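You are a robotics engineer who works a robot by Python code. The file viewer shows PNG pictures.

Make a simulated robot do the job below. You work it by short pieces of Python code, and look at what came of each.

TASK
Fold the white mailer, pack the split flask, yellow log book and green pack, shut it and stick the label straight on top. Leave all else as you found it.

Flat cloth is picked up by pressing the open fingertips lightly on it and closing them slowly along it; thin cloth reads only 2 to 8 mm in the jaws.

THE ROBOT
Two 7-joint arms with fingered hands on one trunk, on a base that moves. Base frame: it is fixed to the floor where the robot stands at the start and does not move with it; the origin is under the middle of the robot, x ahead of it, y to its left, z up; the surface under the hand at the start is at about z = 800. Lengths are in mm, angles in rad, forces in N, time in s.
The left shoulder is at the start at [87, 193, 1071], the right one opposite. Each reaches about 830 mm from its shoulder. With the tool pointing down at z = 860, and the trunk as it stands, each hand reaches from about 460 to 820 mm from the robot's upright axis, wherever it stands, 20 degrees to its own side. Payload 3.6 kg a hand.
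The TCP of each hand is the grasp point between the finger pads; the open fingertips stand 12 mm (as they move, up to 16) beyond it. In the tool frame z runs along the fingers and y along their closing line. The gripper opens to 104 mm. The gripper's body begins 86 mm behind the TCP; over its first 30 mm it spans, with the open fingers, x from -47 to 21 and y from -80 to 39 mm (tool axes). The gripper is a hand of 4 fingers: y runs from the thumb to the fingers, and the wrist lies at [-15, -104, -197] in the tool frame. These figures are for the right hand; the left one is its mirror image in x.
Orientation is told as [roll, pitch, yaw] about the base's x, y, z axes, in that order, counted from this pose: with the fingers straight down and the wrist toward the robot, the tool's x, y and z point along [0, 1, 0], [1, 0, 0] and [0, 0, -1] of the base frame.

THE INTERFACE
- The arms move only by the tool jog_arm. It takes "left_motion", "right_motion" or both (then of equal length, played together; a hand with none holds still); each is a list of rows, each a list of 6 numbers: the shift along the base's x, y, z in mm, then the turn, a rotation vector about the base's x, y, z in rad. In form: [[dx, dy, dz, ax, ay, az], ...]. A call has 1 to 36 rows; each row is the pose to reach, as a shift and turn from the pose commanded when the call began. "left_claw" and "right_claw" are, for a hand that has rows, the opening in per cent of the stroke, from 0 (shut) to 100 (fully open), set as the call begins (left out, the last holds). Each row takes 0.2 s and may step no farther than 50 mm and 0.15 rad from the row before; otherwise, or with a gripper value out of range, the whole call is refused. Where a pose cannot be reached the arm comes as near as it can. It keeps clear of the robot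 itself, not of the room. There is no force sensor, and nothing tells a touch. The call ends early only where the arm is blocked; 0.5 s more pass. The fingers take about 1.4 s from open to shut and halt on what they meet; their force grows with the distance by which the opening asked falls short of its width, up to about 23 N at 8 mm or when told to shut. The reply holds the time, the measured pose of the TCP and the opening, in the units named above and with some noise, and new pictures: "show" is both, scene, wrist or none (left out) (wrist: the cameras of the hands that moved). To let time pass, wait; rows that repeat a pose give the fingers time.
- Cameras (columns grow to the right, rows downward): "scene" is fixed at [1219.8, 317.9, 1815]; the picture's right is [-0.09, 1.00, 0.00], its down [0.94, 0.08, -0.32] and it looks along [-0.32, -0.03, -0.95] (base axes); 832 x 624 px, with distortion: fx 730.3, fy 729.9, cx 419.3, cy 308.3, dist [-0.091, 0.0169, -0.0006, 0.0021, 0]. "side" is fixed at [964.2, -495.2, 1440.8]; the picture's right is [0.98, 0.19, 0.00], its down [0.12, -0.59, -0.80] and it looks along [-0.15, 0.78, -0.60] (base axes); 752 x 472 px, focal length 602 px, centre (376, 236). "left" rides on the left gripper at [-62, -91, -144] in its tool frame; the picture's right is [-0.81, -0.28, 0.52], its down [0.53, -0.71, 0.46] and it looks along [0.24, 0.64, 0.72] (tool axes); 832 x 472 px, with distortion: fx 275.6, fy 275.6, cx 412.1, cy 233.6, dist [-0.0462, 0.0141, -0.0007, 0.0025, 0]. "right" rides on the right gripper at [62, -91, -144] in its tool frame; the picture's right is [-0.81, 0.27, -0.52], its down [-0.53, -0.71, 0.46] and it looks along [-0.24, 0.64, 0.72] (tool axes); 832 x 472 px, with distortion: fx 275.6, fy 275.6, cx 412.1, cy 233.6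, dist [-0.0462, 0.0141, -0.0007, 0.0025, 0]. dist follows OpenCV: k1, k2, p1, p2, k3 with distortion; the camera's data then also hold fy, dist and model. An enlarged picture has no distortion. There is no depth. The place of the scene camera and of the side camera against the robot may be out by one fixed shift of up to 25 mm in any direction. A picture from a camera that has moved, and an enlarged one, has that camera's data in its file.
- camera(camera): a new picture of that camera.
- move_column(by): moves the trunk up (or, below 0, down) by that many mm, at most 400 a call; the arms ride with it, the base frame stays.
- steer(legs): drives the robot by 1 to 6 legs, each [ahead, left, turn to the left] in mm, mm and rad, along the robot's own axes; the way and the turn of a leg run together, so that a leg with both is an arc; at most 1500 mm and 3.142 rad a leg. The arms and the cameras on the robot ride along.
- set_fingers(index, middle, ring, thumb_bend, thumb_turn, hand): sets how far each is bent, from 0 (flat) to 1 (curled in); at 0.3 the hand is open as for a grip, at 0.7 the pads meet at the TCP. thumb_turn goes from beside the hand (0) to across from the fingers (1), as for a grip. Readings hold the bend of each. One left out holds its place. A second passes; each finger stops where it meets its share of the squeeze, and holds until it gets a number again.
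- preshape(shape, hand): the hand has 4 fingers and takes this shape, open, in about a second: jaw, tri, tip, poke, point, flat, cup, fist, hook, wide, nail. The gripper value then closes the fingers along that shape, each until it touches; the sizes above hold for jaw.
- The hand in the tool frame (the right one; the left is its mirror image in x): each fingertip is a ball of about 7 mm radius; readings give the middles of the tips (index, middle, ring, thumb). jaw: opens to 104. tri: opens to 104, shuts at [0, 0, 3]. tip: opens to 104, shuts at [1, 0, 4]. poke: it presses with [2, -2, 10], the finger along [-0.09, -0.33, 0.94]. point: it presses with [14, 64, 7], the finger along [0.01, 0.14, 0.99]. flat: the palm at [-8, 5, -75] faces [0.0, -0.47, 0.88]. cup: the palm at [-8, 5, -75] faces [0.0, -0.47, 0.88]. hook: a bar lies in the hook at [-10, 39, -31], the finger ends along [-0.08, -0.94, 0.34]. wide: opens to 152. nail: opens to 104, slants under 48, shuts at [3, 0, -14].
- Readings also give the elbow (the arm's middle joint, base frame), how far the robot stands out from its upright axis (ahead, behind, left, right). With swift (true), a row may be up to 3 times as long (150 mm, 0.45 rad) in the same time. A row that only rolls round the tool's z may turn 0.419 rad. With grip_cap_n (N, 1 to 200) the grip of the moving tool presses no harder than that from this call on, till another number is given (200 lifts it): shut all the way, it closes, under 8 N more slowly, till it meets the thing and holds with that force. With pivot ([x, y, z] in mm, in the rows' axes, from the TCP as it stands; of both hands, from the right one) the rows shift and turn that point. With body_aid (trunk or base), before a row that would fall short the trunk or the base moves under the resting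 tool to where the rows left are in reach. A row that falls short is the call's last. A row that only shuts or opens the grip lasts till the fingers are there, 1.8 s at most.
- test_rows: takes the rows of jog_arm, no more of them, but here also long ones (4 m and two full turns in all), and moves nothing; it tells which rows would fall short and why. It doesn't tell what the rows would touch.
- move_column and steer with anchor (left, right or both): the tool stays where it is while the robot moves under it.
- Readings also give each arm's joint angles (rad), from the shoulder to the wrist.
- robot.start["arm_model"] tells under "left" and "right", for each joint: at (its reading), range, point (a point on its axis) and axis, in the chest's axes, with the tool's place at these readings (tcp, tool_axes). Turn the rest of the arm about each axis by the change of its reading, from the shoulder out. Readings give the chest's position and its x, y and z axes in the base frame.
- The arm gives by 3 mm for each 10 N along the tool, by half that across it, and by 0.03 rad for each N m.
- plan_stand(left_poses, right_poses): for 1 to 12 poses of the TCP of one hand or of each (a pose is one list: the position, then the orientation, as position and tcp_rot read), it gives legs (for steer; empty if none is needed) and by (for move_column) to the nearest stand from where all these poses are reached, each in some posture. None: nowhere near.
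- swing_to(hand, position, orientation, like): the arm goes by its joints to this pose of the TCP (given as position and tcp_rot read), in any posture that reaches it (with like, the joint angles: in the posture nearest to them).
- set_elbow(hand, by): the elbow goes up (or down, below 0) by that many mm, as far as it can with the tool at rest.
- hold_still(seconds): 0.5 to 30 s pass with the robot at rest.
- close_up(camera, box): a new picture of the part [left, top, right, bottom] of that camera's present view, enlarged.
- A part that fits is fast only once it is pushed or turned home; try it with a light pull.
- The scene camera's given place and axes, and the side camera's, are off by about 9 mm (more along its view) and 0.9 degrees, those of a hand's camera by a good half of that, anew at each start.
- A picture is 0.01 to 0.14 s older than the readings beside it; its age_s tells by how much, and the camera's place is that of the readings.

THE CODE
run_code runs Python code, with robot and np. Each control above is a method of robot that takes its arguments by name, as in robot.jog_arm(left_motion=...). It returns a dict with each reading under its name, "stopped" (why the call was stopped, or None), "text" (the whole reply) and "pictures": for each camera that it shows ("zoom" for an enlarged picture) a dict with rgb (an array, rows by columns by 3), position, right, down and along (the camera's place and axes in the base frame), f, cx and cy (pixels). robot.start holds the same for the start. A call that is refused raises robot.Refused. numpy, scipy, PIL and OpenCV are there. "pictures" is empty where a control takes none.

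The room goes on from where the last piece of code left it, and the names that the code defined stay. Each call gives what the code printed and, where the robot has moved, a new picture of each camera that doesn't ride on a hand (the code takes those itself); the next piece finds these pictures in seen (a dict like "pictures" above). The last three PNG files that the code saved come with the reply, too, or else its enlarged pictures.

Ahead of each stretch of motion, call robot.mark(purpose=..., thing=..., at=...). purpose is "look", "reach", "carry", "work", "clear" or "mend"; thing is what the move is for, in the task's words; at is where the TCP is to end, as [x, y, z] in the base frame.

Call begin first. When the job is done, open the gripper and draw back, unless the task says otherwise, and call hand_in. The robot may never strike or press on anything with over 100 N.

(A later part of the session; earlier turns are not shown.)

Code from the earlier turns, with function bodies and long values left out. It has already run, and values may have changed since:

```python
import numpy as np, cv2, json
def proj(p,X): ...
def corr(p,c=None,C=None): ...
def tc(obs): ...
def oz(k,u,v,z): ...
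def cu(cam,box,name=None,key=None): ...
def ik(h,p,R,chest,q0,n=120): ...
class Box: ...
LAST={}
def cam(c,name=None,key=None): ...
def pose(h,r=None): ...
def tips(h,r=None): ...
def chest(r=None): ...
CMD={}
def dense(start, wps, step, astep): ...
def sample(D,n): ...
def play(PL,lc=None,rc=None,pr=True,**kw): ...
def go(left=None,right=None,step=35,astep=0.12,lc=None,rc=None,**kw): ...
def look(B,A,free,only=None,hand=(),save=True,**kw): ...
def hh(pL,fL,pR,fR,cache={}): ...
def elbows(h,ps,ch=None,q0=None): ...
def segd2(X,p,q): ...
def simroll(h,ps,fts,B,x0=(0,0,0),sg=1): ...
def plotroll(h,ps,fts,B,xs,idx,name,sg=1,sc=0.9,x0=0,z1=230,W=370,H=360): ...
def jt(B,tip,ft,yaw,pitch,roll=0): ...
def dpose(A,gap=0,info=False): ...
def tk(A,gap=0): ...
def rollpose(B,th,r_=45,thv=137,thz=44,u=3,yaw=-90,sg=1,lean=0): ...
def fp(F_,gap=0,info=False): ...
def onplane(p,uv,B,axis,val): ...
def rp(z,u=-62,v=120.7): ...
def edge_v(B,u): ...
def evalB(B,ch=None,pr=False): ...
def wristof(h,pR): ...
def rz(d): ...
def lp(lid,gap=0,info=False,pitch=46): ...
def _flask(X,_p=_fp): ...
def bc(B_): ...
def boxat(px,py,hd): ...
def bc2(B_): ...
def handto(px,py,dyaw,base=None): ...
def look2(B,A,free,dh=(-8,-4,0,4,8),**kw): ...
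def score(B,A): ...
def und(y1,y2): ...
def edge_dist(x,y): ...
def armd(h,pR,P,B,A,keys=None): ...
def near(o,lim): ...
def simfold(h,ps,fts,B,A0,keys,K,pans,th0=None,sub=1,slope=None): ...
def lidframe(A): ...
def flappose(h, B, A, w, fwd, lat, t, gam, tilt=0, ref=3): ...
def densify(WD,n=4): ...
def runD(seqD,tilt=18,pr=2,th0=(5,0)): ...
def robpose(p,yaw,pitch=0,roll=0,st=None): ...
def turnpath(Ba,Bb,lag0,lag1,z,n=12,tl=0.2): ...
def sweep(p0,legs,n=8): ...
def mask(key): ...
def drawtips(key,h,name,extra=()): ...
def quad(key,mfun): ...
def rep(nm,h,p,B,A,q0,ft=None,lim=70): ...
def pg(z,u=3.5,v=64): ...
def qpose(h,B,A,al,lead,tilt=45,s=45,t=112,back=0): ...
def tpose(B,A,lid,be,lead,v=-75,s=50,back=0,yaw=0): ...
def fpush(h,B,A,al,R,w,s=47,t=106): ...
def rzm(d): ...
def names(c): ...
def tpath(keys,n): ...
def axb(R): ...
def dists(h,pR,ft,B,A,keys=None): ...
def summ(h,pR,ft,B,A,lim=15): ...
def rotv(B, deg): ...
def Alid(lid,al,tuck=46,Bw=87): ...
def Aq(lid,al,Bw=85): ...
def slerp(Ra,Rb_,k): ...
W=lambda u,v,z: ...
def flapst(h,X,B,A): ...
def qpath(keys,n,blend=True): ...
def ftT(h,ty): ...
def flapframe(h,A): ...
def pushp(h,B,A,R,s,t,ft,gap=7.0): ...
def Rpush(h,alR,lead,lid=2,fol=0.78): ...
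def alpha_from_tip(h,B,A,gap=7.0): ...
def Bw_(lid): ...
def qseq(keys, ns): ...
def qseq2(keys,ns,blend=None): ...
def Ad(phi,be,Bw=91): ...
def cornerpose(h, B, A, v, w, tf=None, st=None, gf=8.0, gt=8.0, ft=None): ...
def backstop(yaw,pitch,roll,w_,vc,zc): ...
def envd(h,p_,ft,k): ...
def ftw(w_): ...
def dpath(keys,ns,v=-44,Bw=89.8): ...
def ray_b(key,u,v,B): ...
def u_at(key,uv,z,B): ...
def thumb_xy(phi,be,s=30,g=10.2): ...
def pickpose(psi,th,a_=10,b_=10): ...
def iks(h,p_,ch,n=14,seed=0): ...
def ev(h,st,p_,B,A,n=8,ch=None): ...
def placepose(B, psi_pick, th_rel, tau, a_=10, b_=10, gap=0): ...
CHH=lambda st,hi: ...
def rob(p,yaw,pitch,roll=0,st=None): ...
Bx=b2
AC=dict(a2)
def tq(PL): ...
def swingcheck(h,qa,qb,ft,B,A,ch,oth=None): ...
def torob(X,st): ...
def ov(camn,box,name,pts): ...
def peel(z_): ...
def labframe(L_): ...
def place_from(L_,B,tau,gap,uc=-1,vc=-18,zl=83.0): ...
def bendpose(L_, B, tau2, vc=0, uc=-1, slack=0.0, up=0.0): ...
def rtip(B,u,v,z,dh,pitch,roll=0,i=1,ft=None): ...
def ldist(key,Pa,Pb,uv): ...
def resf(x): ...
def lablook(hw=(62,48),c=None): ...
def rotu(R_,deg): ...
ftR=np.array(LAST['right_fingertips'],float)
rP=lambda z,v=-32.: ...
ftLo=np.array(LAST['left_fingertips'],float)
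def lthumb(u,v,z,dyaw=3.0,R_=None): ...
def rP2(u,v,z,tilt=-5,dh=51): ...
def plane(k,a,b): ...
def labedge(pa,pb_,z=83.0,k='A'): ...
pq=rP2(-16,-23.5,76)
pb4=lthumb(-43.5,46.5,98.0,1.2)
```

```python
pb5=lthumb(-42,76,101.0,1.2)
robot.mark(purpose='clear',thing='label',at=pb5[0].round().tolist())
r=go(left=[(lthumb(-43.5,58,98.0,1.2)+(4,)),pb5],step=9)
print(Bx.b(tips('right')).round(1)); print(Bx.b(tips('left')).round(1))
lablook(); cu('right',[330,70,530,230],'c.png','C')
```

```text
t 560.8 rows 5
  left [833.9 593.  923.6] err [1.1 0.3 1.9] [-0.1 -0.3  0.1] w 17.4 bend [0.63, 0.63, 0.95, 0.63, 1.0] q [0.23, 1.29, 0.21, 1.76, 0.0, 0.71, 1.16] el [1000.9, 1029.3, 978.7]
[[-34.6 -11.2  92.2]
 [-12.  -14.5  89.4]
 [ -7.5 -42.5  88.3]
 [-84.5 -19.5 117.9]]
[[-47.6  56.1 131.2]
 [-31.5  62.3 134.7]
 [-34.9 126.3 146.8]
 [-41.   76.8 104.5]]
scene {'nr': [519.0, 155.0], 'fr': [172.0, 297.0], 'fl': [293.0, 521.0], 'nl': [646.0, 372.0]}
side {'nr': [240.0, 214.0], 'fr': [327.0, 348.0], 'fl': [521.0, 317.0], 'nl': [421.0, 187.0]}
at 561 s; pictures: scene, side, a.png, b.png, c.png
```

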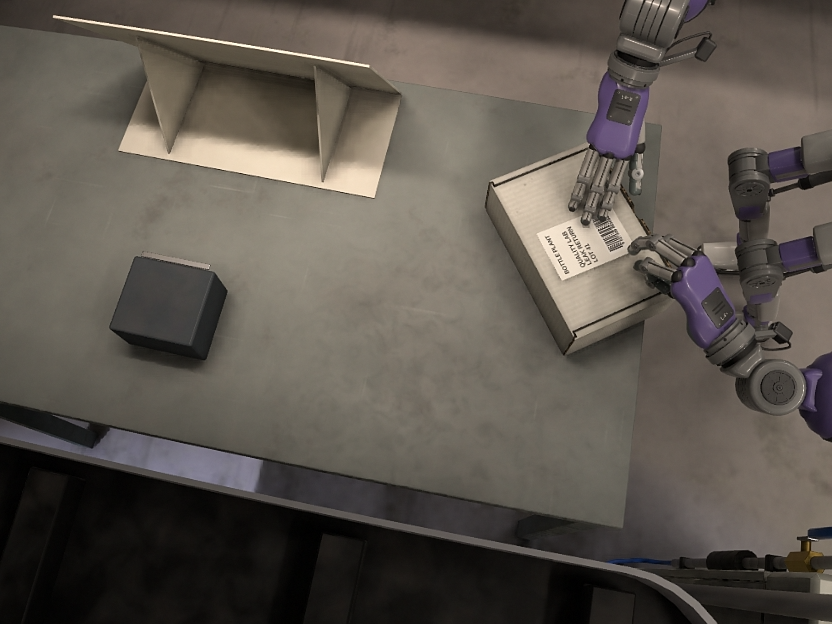

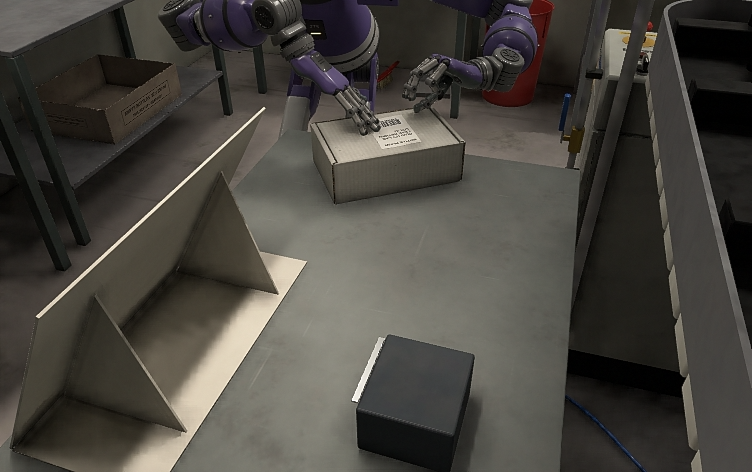

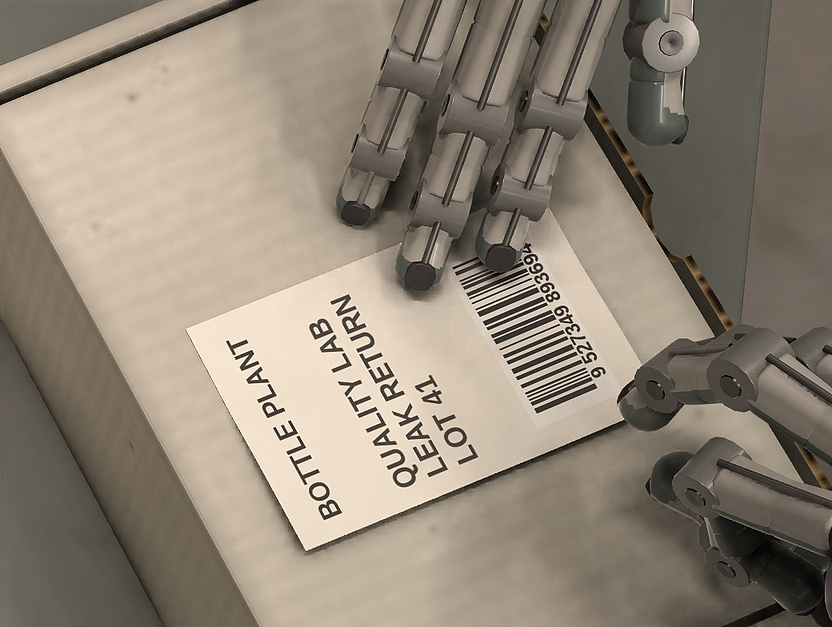

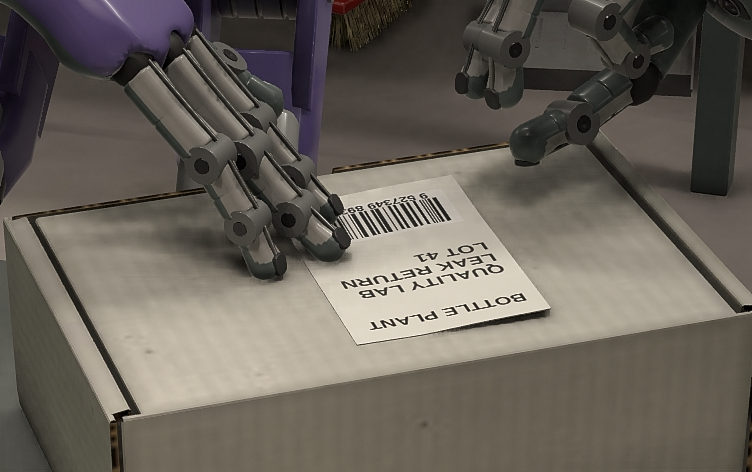

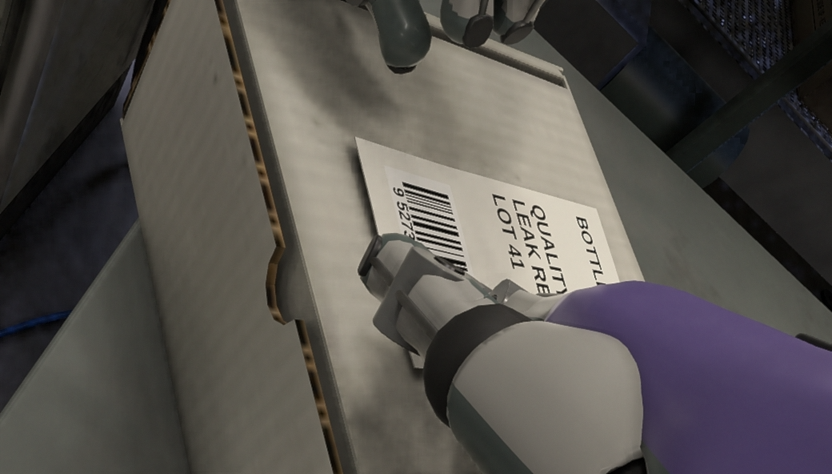

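```python
for k,o in {'fr':[('A',186,329),('B',357,345)],'fl':[('A',305,551),('B',550,308)],'nl':[('C',355,137),('B',454,176)]}.items():
    X,e=tc(o); print(k,Bx.b(X).round(1),np.round(e,1))
labedge((186,329),(398,241))
def dab(u,v,dh=51,prev=None):
    o=[]
    if prev is not None:
        pu,pv,pdh=prev
        o+=[rP2(pu-1,pv-3,95,dh=pdh)]
        n=int(np.ceil(np.hypot(u-pu,v-pv)/40))
        for i in range(1,n+1):
            k=i/(n+0.35); o.append(rP2(pu+(u-pu)*k-1,pv+(v-pv)*k-3,101,dh=pdh+(dh-pdh)*k))
    o+=[rP2(u-1,v-3,93,dh=dh),rP2(u-2,v-5,84,dh=dh),rP2(u-3.5,v-7.5,76,dh=dh),rP2(u-3.5,v-7.5,76,dh=dh)]
    return o
DB=[(-13,-16,51),(-23,-19,51),(-23,11,51),(-23,41,51),(14,27,48),(49,41,42),(49,11,44),(49,-18,46)]
RR=[dab(*DB[i],prev=DB[i-1]) for i in range(1,len(DB))]
print([len(x) for x in RR])
print(tq({'right':sum(RR[:3],[])})); print(tq({'right':[x[-1] for x in RR]}))
q=LAST['right_joint angles']
for x in RR:
    p_=x[-1]; q,e,an,P=ik('right',p_[0],p_[1],chest(),q); print(Bx.b(x[-4][0]+ftR@x[-4][1].T).round()[:,:2].tolist(),round(e,1),round(np.linalg.norm(wristof('right',p_)-P[1])),q.round(1))
# left: waiting place in front of the front wall's left end, fingers toward +u
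Rl=CMD['left'][1]; zl_=Rl[:,2]@Bx.R; print('left heading rel. u',np.degrees(np.arctan2(zl_[1],zl_[0])))
Rw=rzm(42)@Rl; print((Bx.R.T@Rw).round(2))
fm=(ftLo[0]+ftLo[1])/2
def lfing(u,v,z,R_=Rw): return (Bx.w(u,v,z)-R_@fm,R_)
w1=lfing(-62,100,160,rzm(14)@Rl); w2=lfing(-122,112,140,rzm(34)@Rl)
pre=lfing(-104,50,62); end=lfing(-42,50,62)
for p_ in(w1,w2,pre,end):
    q,e,an,P=ik('left',p_[0],p_[1],chest(),LAST['left_joint angles']); print(p_[0].round(),round(e,1),P[3].round(),q.round(1),summ('left',p_,ftLo,Bx,AC,12) if p_ is not end else '',round(envd('left',p_,ftLo,'table')),[round(hh(p_,ftLo,x[-4],ftR)) for x in RR])
```

```text
fr [ 57.1 -27.1  83. ] [0.3 0.3]
fl [58.1 48.4 86. ] [0. 0.]
nl [-55.7  50.6  86.3] [0.7 0.7]
[ 57.  -27.3  83. ] [-12.2 -27.5  83. ] yaw 0.2
[6, 6, 6, 6, 6, 6, 6]
every row is in reach
every row is in reach
[[-51.0, -22.0], [-24.0, -22.0], [-18.0, -46.0], [-94.0, -21.0]] 0.0 510 [ 2.   0.1 -1.2  1.3  1.3 -1.3 -0.2]
[[-51.0, 8.0], [-24.0, 8.0], [-18.0, -16.0], [-94.0, 9.0]] 0.0 512 [ 2.   0.  -1.2  1.3  1.3 -1.3 -0.1]
[[-51.0, 38.0], [-24.0, 38.0], [-18.0, 14.0], [-94.0, 39.0]] 0.0 516 [ 2.  -0.1 -1.2  1.3  1.3 -1.3 -0.1]
[[-14.0, 26.0], [13.0, 24.0], [18.0, 0.0], [-57.0, 28.0]] 0.0 544 [ 2.  -0.1 -1.2  1.1  1.3 -1.3 -0.2]
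[[21.0, 43.0], [48.0, 38.0], [50.0, 14.0], [-22.0, 49.0]] 0.0 568 [ 2.1 -0.3 -1.3  0.9  1.3 -1.2 -0.1]
[[21.0, 12.0], [48.0, 8.0], [51.0, -16.0], [-22.0, 17.0]] 0.0 568 [ 2.  -0.2 -1.2  0.9  1.3 -1.2 -0.2]
[[21.0, -18.0], [48.0, -21.0], [52.0, -45.0], [-22.0, -14.0]] 0.0 569 [ 2.  -0.2 -1.2  0.9  1.3 -1.3 -0.3]
left heading rel. u -68.79414270994316
[[ 0.5  0.4  0.8]
 [ 0.9 -0.3 -0.4]
 [ 0.1  0.8 -0.5]]
[857. 634. 951.] 0.0 [ 981. 1110.  966.] [-0.3  1.1  0.8  2.1 -0.1  0.4  1.3]  126 [109, 81, 55, 61, 56, 82, 109]
[836. 694. 931.] 0.0 [ 916. 1199.  929.] [-0.4  0.7  0.8  2.5 -0.3  0.   1.2]  123 [117, 88, 60, 90, 98, 122, 145]
[788. 649. 853.] 0.0 [ 850. 1155.  827.] [-0.   0.5  0.2  2.4 -0.4 -0.2  0.8] F:middle_tip 6; F:middle2 3; lid:middle2 8; tuck:middle_tip 9; tuck:middle2 8 31 [67, 44, 21, 51, 69, 82, 98]
[818. 595. 853.] 0.0 [ 881. 1100.  823.] [ 0.2  0.6  0.2  2.2 -0.3 -0.2  0.8]  28 [51, 23, -3, 22, 22, 41, 65]
at 561 s; pictures: scene, side
```

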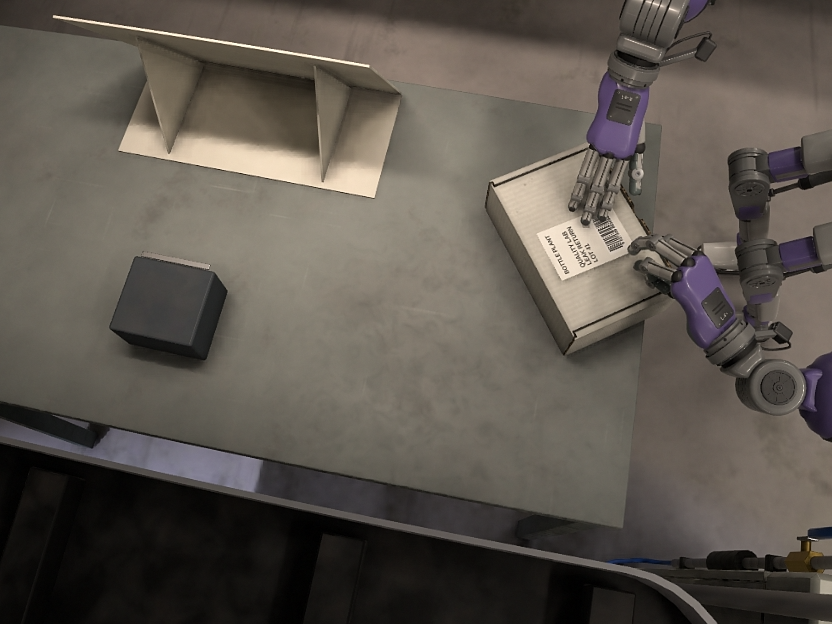

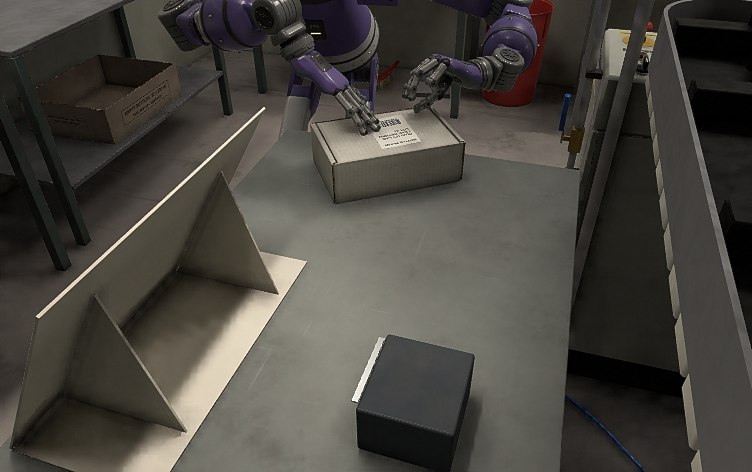

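```python
rows=sum(RR[:3],[])+RR[3][:2]
pl0=CMD['left']
lw1=(pl0[0]+np.array([28,30,40.]),rzm(5)@pl0[1]); lw2=(np.array([880,690,1000.]),rzm(14)@pl0[1])
Lrows=sample(dense(pl0,[lw1,lw2],20,0.05),9); Lrows+= [Lrows[-1]]*(len(rows)-len(Lrows))
PL={'left':Lrows,'right':rows}; print(len(rows),tq(PL))
E=elbows('left',Lrows[:9]); q,e,an,P=ik('left',lw2[0],lw2[1],chest(),E[-1][1]); print(P[3].round(),q.round(1),near(armd('left',lw2,P,Bx,AC),80))
print([round(hh(a,ftLo,b,ftR)) for a,b in zip(Lrows,rows)])
```

```text
20 every row is in reach
[ 963. 1160.  974.] [-0.4  0.9  1.1  2.1 -0.3  0.6  1.6] {}
[76, 90, 104, 120, 136, 146, 144, 133, 142, 148, 155, 155, 141, 119, 117, 125, 132, 132, 116, 124]
at 561 s; pictures: scene, side
```

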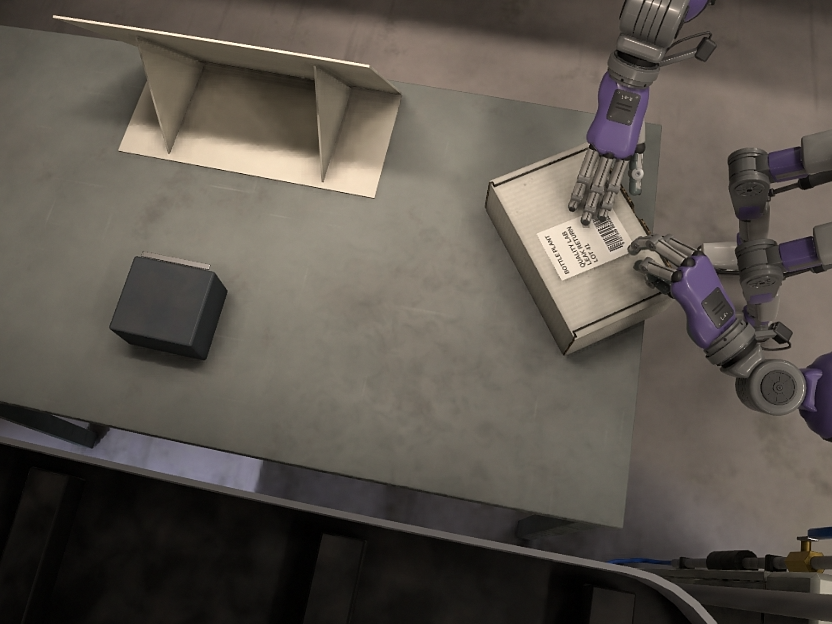

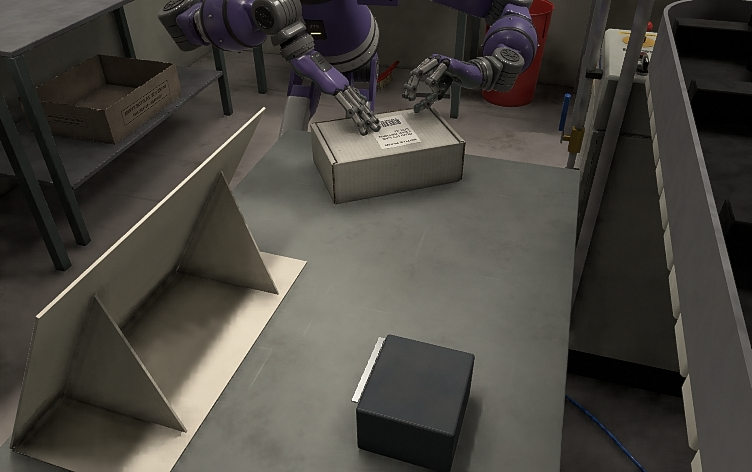

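```python
Lrows=sample(dense(pl0,[lw1,(np.array([872,672,1000.]),rzm(12)@pl0[1])],20,0.05),10)
robot.mark(purpose='work',thing='label',at=RR[1][-1][0].round().tolist())
r=play({'left':Lrows[:5],'right':RR[0][:5]}); print(Bx.b(tips('right')).round(1)[:3].tolist())
pic=cam('scene'); u_,v_=np.ravel(proj(corr(pic),Bx.w(0,0,95)))[:2]; cu('scene',[u_-62*1.4,v_-62,u_+62*1.4,v_+62],'c.png','A0')
r=play({'left':Lrows[5:],'right':RR[1][:5]},lc=100); print(Bx.b(tips('right')).round(1)[:3].tolist())
lablook()
```

```text
t 563.0 rows 5
  left [862.3 623.8 965.1] err [ 1.  -1.2  1.5] [-0.1 -0.1 -0.2] w 17.4 bend [0.63, 0.63, 0.95, 0.63, 1.0] q [-0.15, 1.19, 0.73, 1.89, -0.14, 0.66, 1.36] el [991.7, 1077.9, 980.1]
  right [659.  562.4 880.5] err [ 4.  -1.4  5.9] [-1.  -2.3 -0.2] w 40.0 bend [0.0, 0.0, 0.08, 0.7, 0.0] q [1.96, 0.08, -1.18, 1.35, 1.3, -1.32, -0.19] el [323.1, 699.9, 1007.2]
[[-44.7, -16.1, 92.2], [-22.0, -21.6, 88.2], [-17.6, -47.5, 87.0]]
t 564.5 rows 5
  left [ 871.   672.9 1000.2] err [-1.   0.9  0.2] [ 0.  -0.2 -0.1] w 97.3 bend [0.31, 0.3, 0.95, 0.33, 0.98] q [-0.41, 1.02, 1.09, 2.1, -0.28, 0.57, 1.57] el [973.5, 1140.9, 975.3]
  right [683.2 577.9 879.6] err [ 1.8 -0.2  5. ] [-0.9 -2.  -0.2] w 40.0 bend [0.0, 0.0, 0.05, 0.7, 0.0] q [1.97, 0.02, -1.21, 1.35, 1.28, -1.31, -0.13] el [342.0, 702.2, 1011.3]
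[[-46.8, 12.7, 90.7], [-23.0, 7.8, 87.8], [-18.2, -17.3, 87.6]]
scene {'nr': [519.0, 155.0], 'fr': [172.0, 297.0], 'fl': [293.0, 521.0], 'nl': [646.0, 372.0]}
side {'nr': [240.0, 214.0], 'fr': [327.0, 348.0], 'fl': [521.0, 317.0], 'nl': [421.0, 187.0]}
at 565 s; pictures: scene, side, c.png, a.png, b.png
```

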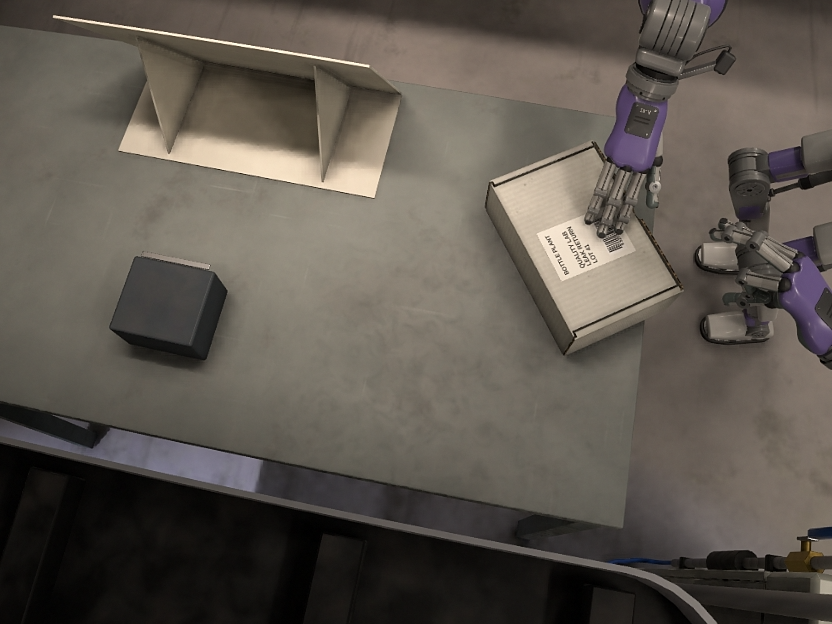

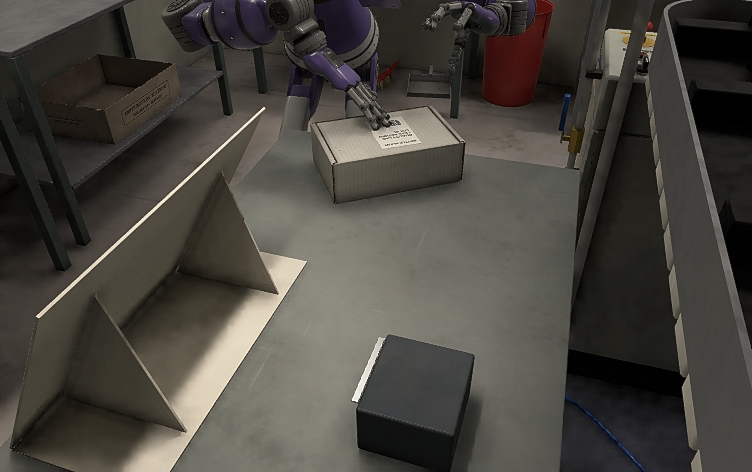

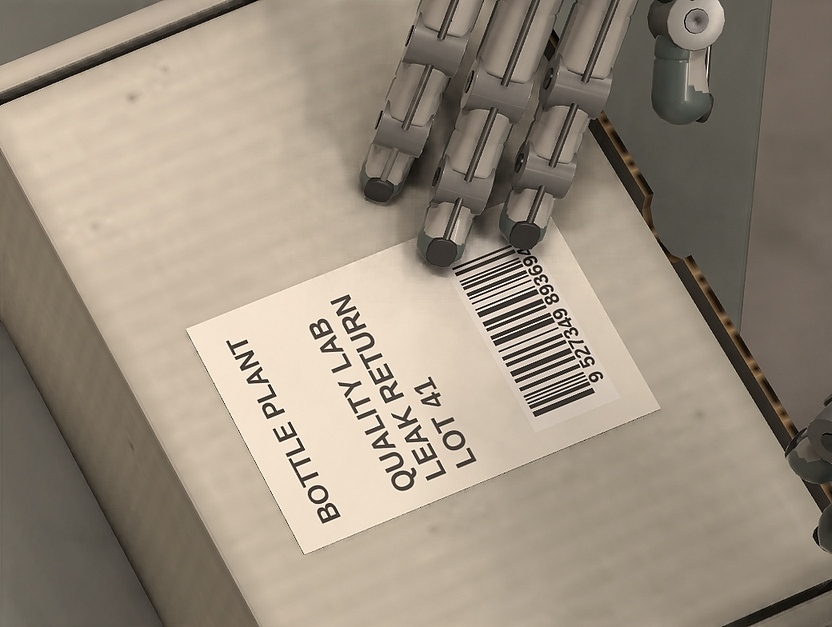

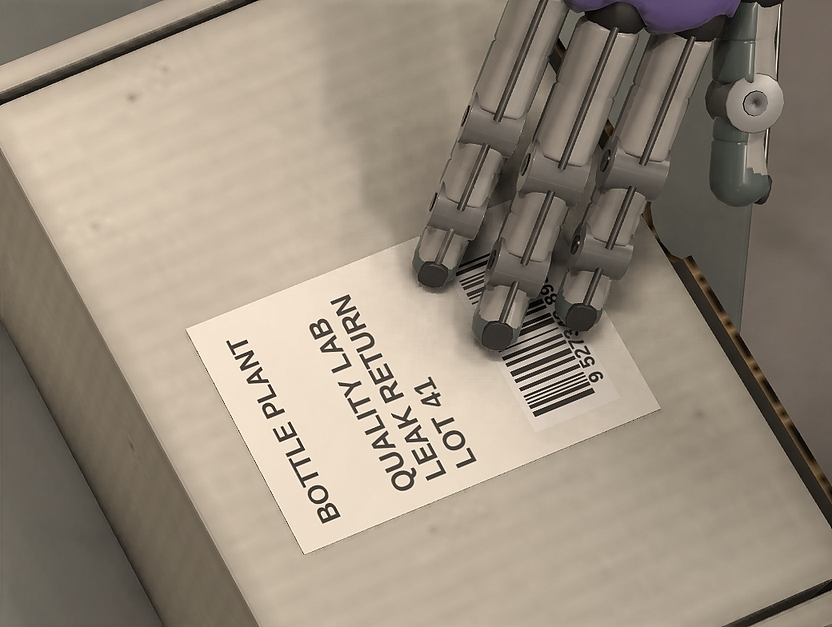

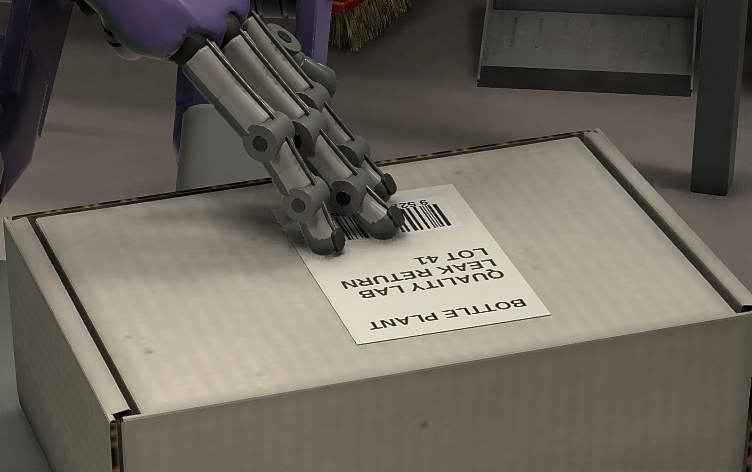

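```python
DB=[(-23,11,51),(-23,42,51),(14,27,48),(49,42,42),(49,12,44),(49,-17,46)]
RR=[dab(*DB[i],prev=DB[i-1]) for i in range(1,len(DB))]
for i,x in enumerate(RR):
    robot.mark(purpose='work',thing='label',at=x[-1][0].round().tolist())
    r=play({'right':x[:-1]},pr=False)
    print(r['time'],r['stopped'],Bx.b(tips('right')).round(0)[:3].tolist(),(pose('right')[0]-CMD['right'][0]).round(1))
    if r['stopped']: break
    if i==2:
        pic=cam('scene'); u_,v_=np.ravel(proj(corr(pic),Bx.w(0,0,95)))[:2]; cu('scene',[u_-62*1.4,v_-62,u_+62*1.4,v_+62],'c.png','A0')
lablook()
```

```text
566.5 None [[-46.0, 44.0, 91.0], [-23.0, 39.0, 89.0], [-17.0, 15.0, 89.0]] [ 2.5 -0.6  5.5]
568.0 None [[-8.0, 33.0, 91.0], [15.0, 26.0, 89.0], [19.0, 1.0, 89.0]] [ 4.7 -0.3  5.3]
569.5 None [[28.0, 49.0, 91.0], [50.0, 41.0, 88.0], [51.0, 15.0, 88.0]] [ 3.9 -0.7  5. ]
571.1 None [[24.0, 17.0, 91.0], [46.0, 10.0, 88.0], [48.0, -17.0, 88.0]] [0.8 1.7 5.7]
572.6 None [[27.0, -14.0, 91.0], [49.0, -19.0, 90.0], [52.0, -46.0, 89.0]] [ 1.9 -1.2  6.1]
scene {'nr': [519.0, 155.0], 'fr': [172.0, 297.0], 'fl': [293.0, 521.0], 'nl': [646.0, 372.0]}
side {'nr': [240.0, 214.0], 'fr': [327.0, 348.0], 'fl': [521.0, 317.0], 'nl': [421.0, 187.0]}
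at 573 s; pictures: scene, side, c.png, a.png, b.png
```

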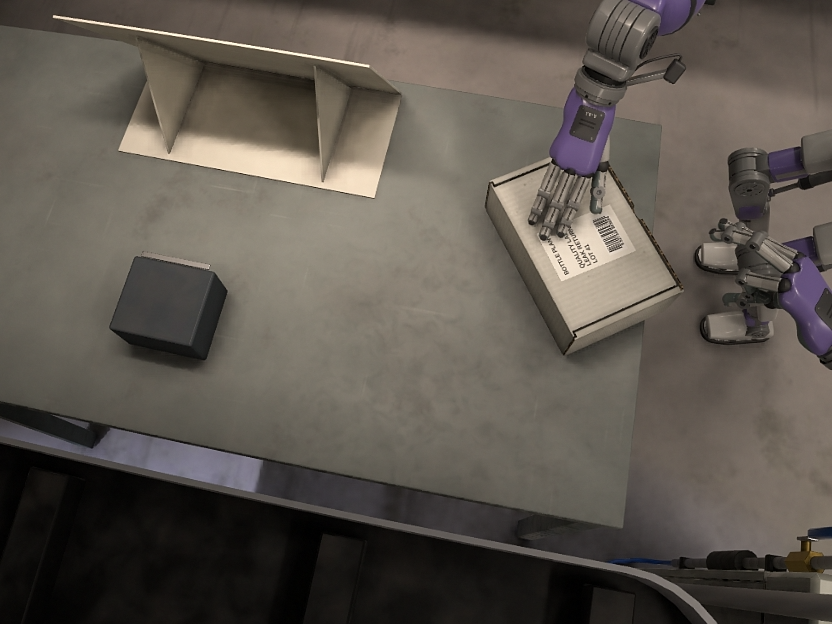

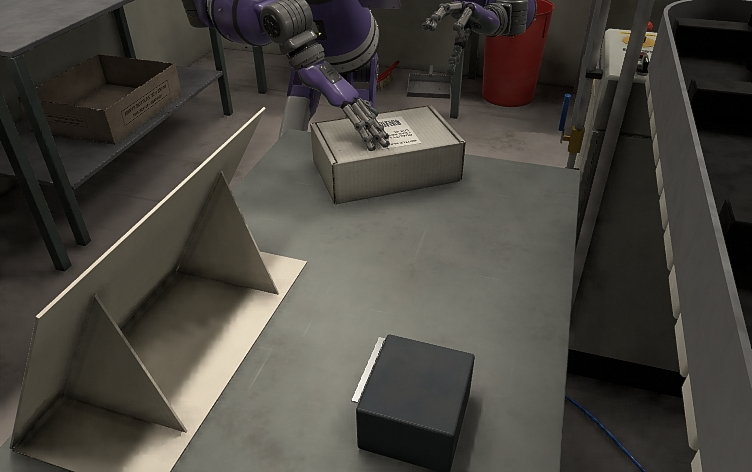

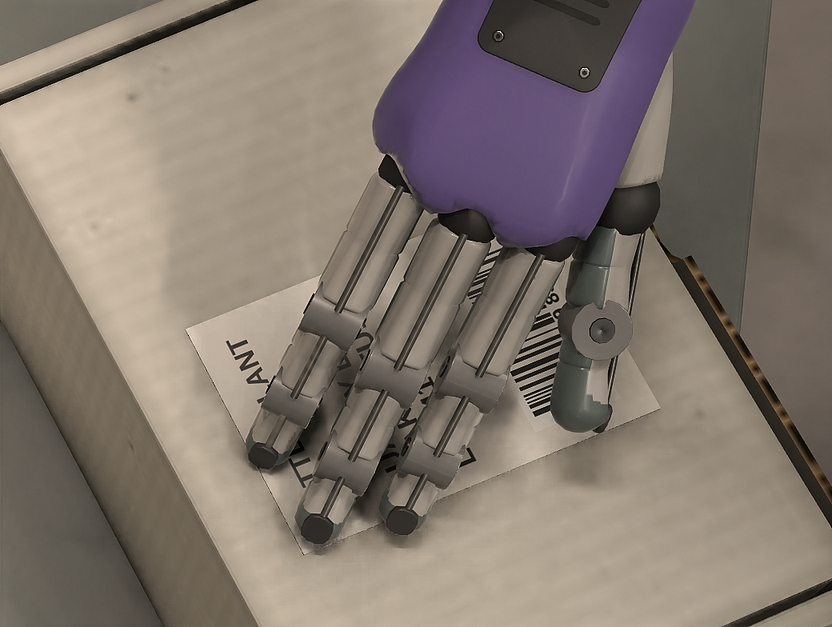

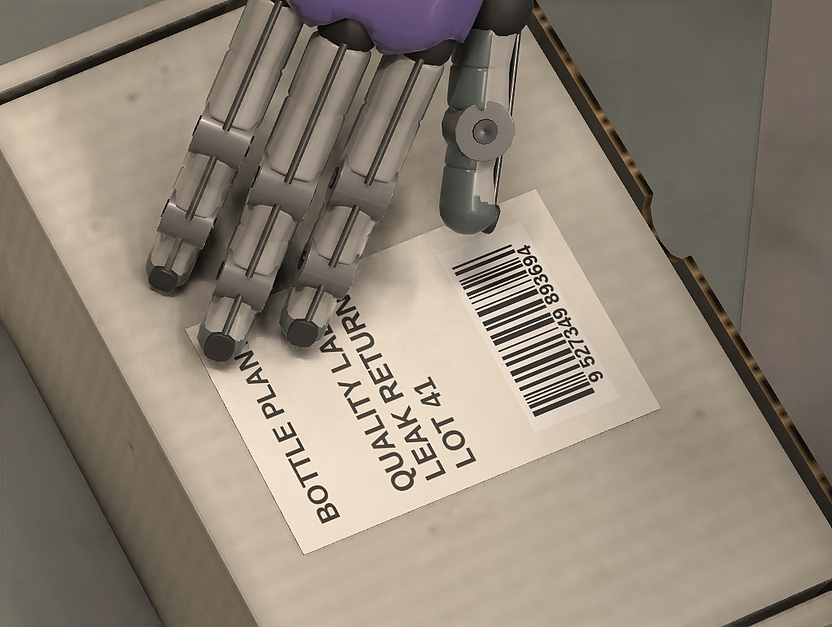

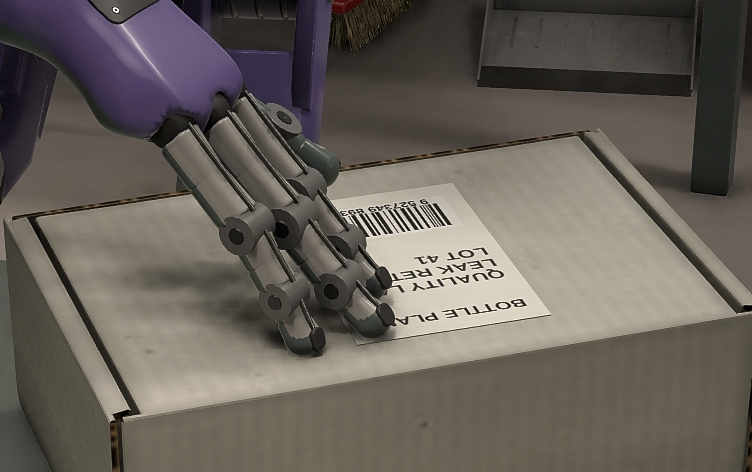

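```python
labedge((659,409),(304,554))
p_=CMD['right']; piv=tips('right')[2]
def twist(p_,piv,deg): Rz_=rzm(deg); return (piv+Rz_@(p_[0]-piv),Rz_@p_[1])
rows=[twist(p_,piv,-a) for a in(2.5,5,7.5,10,12)]
print(tq({'right':rows}))
t0=Bx.b(tips('right'))
robot.mark(purpose='work',thing='label',at=rows[-1][0].round().tolist())
r=play({'right':rows}); print((Bx.b(tips('right'))-t0).round(1)[:3].tolist())
lablook()
```

```text
[-55.8  49.6  83. ] [57.7 48.3 83. ] yaw 179.3
every row is in reach
t 576.6 rows 5
  right [708.7 523.7 879.4] err [ 1.4 -2.2  5.4] [-1.4 -1.9  0.1] w 40.0 bend [0.0, 0.0, 0.07, 0.7, 0.0] q [2.2, -0.09, -1.52, 1.05, 1.46, -1.07, 0.08] el [378.5, 699.9, 1072.4]
[[7.5, 4.3, 0.1], [5.2, -1.4, -1.0], [-0.0, 0.2, -1.3]]
scene {'nr': [519.0, 155.0], 'fr': [172.0, 297.0], 'fl': [293.0, 521.0], 'nl': [646.0, 372.0]}
side {'nr': [240.0, 214.0], 'fr': [327.0, 348.0], 'fl': [521.0, 317.0], 'nl': [421.0, 187.0]}
at 577 s; pictures: scene, side, a.png, b.png
```

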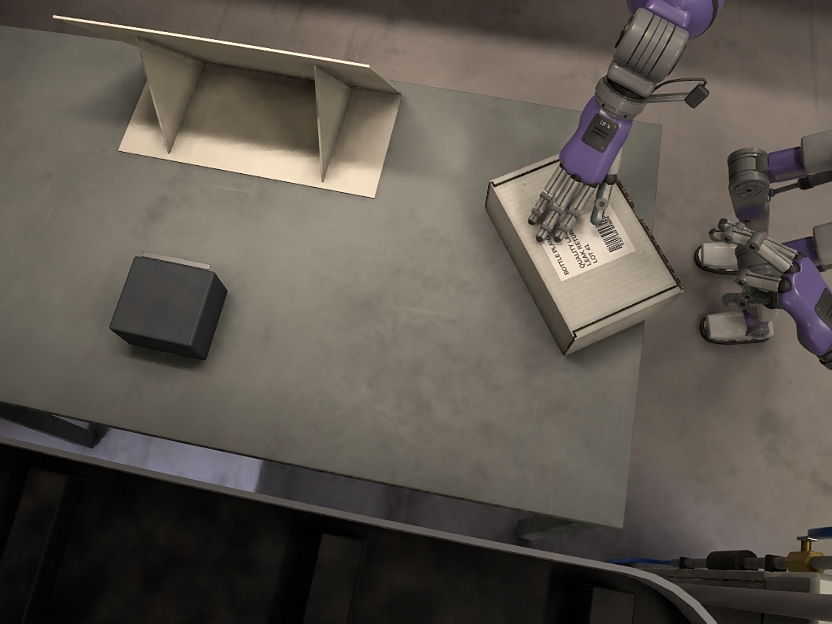

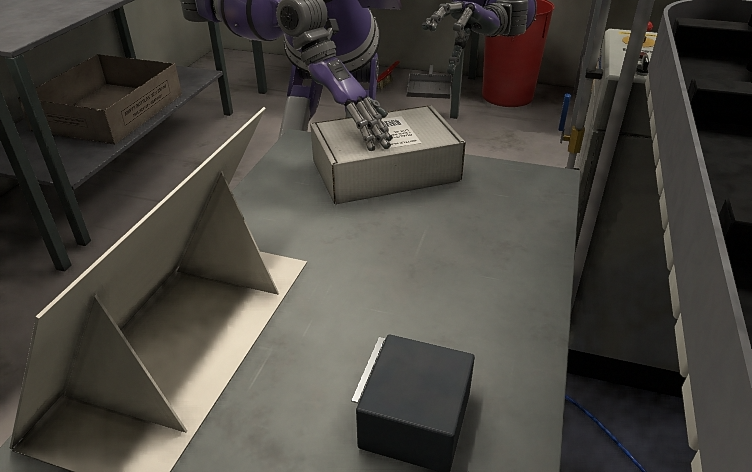

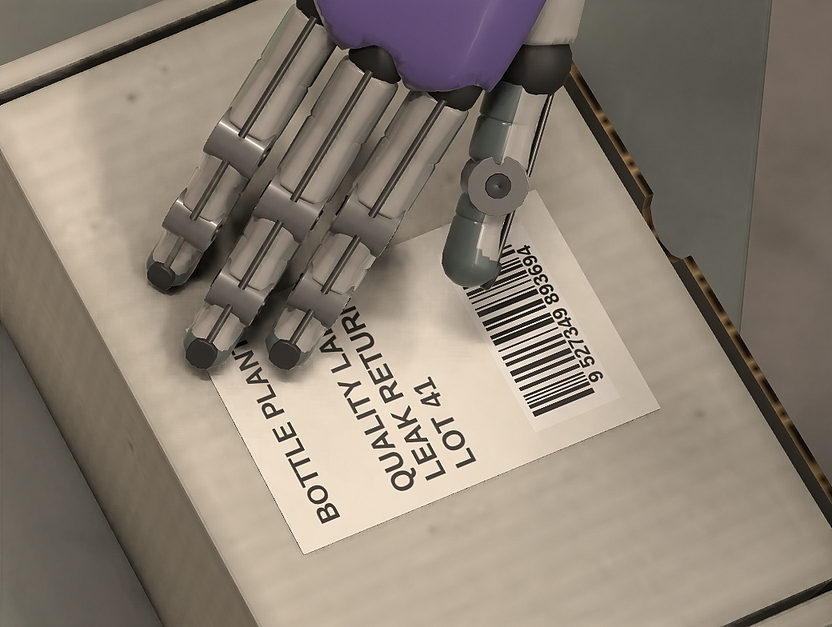

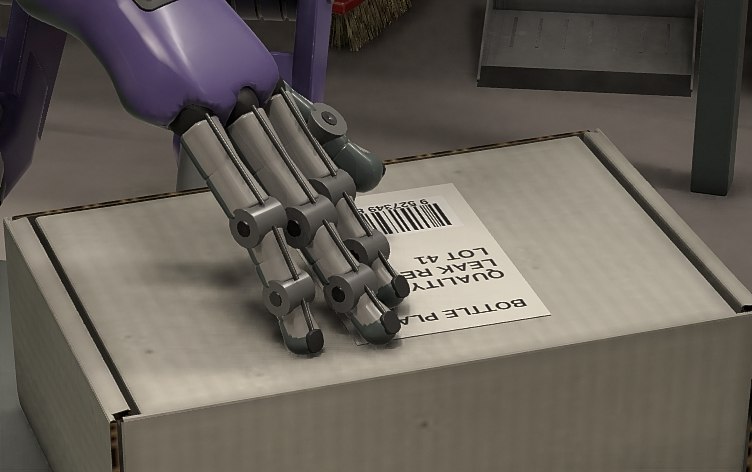

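```python
x=dab(8,-46,34,prev=(54,-19,34))[:-1]
d_=np.array([-6,-58,0.]); e_=x[-1]
drag=[(e_[0]+d_*k,e_[1]) for k in(0.05,0.14,0.27,0.42,0.57,0.72,0.85,0.95,1.0)]
print(Bx.b(x[-3][0]+ftR@x[-3][1].T).round().tolist())
print(tq({'right':x+drag}))
q,e,an,P=ik('right',drag[-1][0],drag[-1][1],chest(),LAST['right_joint angles']); print(round(np.linalg.norm(wristof('right',drag[-1])-P[1])),near(armd('right',drag[-1],P,Box(Bx.o[0]+d_[0],Bx.o[1]+d_[1],Bx.hd,Bx.o[2]),AC),80))
```

```text
[[-19.0, -41.0, 92.0], [7.0, -49.0, 93.0], [6.0, -73.0, 94.0], [-61.0, -28.0, 125.0]]
every row is in reach
547 {}
at 579 s; pictures: scene, side
```

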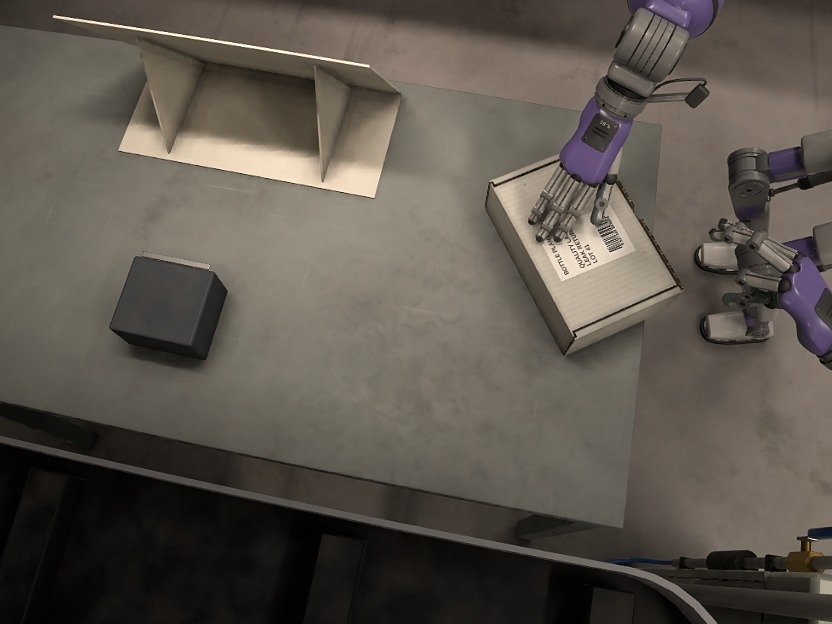

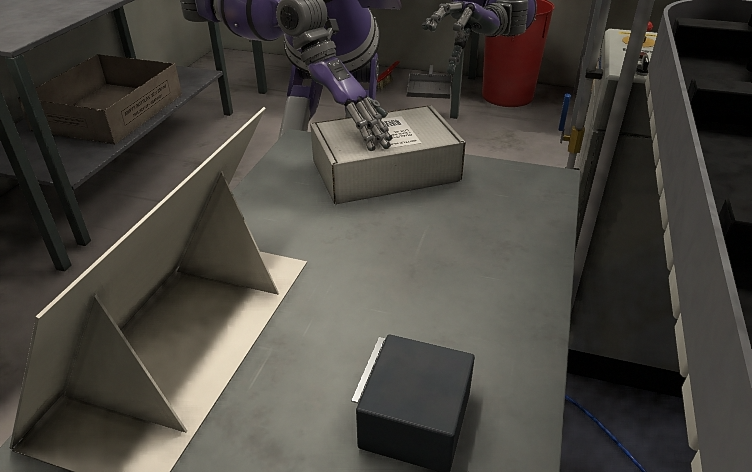

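```python
robot.mark(purpose='carry',thing='white mailer',at=drag[-1][0].round().tolist())
r=play({'right':x+drag}); print(Bx.b(tips('right')).round(1)[:3].tolist())
B2,A2_=look(Box(Bx.o[0]-5,Bx.o[1]-50,Bx.hd,Bx.o[2]),AC,['x','y','hd']) if False else (None,None)
lablook(hw=(115,85),c=Bx.w(0,0,60)+d_)
```

```text
t 582.6 rows 15
  right [657.  494.1 877.7] err [3.8 0.5 5.3] [-1.1 -1.4  0.5] w 39.9 bend [0.0, 0.0, 0.05, 0.7, 0.0] q [2.17, 0.04, -1.5, 1.09, 1.47, -1.07, -0.03] el [337.0, 692.9, 1064.2]
[[35.1, -68.5, 89.9], [56.7, -77.5, 88.3], [55.8, -105.2, 88.9]]
scene {'nr': [590.0, 221.0], 'fr': [402.0, 298.0], 'fl': [467.0, 419.0], 'nl': [658.0, 339.0]}
side {'nr': [324.0, 137.0], 'fr': [373.0, 213.0], 'fl': [483.0, 196.0], 'nl': [427.0, 122.0]}
at 583 s; pictures: scene, side, a.png, b.png
```

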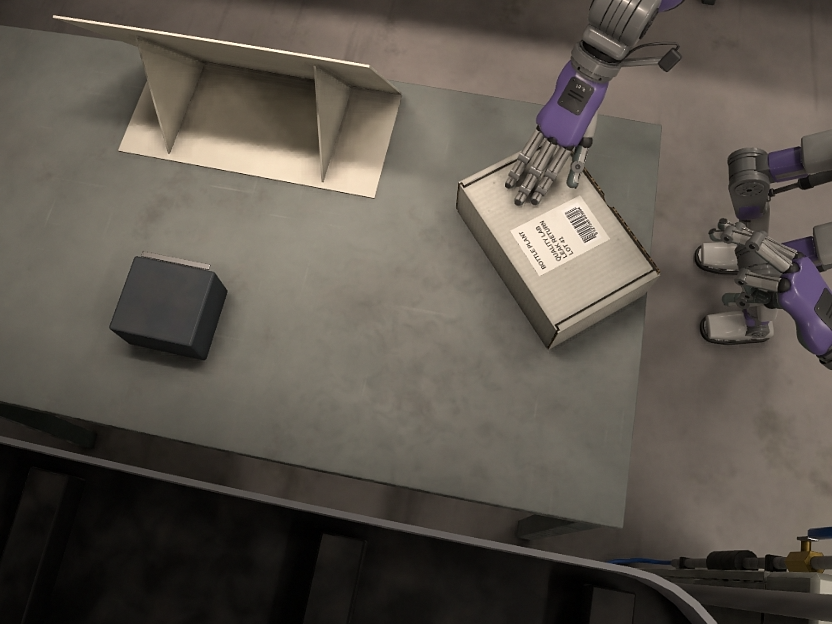

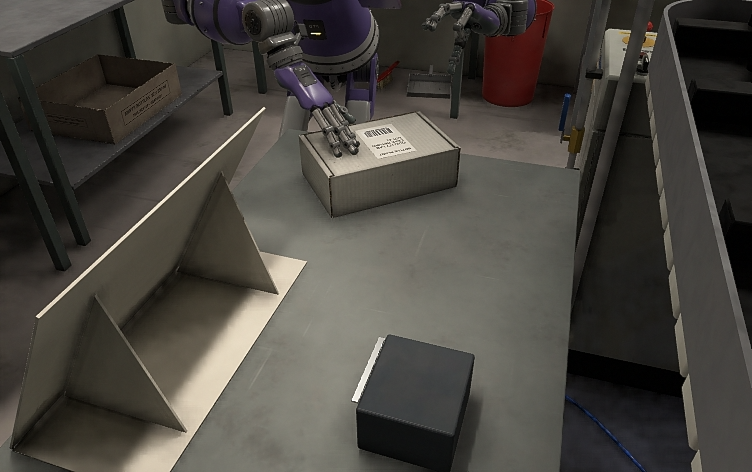

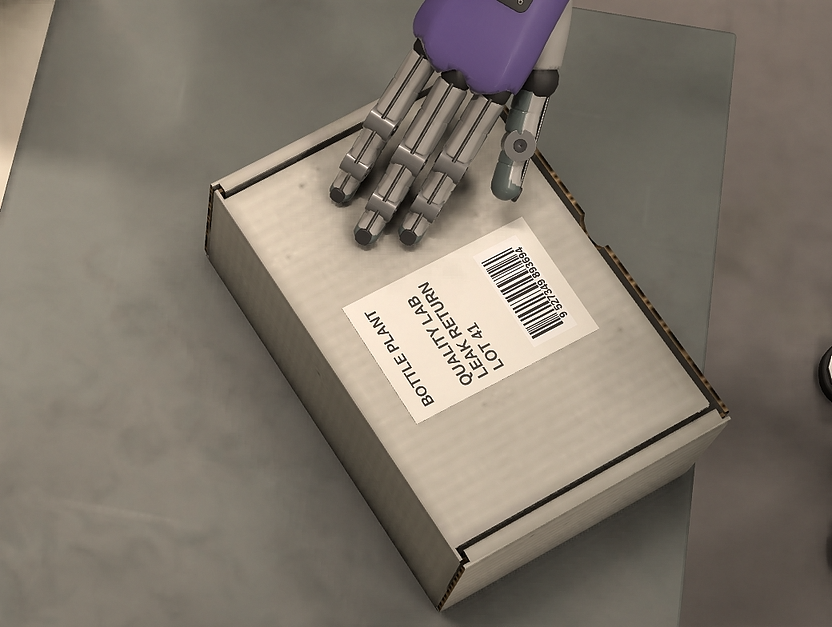

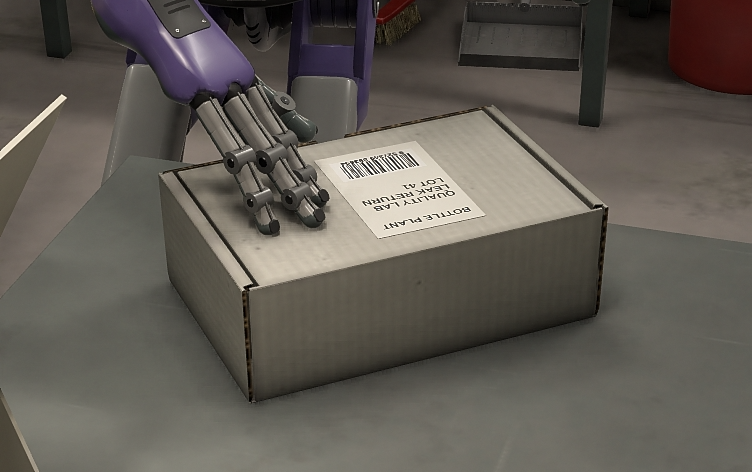

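```python
for nm,o in {'FL top':[('A',731,417),('B',493,106)],'BL top':[('A',466,565),('B',607,207)],'BR top':[('A',211,185),('B',243,289)]}.items():
    X,e=tc(o); print(nm,X.round(1),np.round(e,1),'inside edge by',round(667-0.106*(X[0]-546)-X[1],1))
for uv in((733,33),(706,350),(680,620)):
    X=oz('A',*uv,798.8); print(X.round(1),round(667-0.106*(X[0]-546)-X[1],1))
```

```text
FL top [839.6 629.8 884.1] [0.8 0.8] inside edge by 6.1
BL top [932.6 493.  884.7] [0.9 0.9] inside edge by 133.0
BR top [725.6 349.2 885.3] [0.2 0.2] inside edge by 298.8
[546.7 664.8 798.8] 2.1
[762.  644.1 798.8] 0.0
[926.3 626.6 798.8] 0.1
at 583 s; pictures: none, as the robot has not moved
```

```python
e_=CMD['right']; d2=np.array([-2,-26,0.])
drag2=[(e_[0]+d2*k,e_[1]) for k in(0.15,0.42,0.72,0.92,1.0)]
e2=drag2[-1]
lift=[(e2[0]+np.array([0,0,9.]),e2[1]),(e2[0]+np.array([0,0,22.]),e2[1]),(e2[0]+np.array([-5,3,42.]),e2[1])]
fin=(np.array([520,590,985.]),rzm(-18)@rotu(e2[1],0))
back=sample(dense(lift[-1],[(e2[0]+np.array([-35,30,80.]),rzm(-4)@e2[1]),fin],28,0.08),8)
print(tq({'right':drag2+lift+back}))
E=elbows('right',drag2+lift+back); print(E[-1][0].round(),E[-1][1].round(1),round(hh(CMD['left'],np.array(LAST['left_fingertips']),fin,ftR)))
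```

```text
every row is in reach
[ 191.  729. 1131.] [ 2.4  0.5 -1.4  1.8  1.5 -1.4  0.6] 246
at 585 s; pictures: scene, side
```

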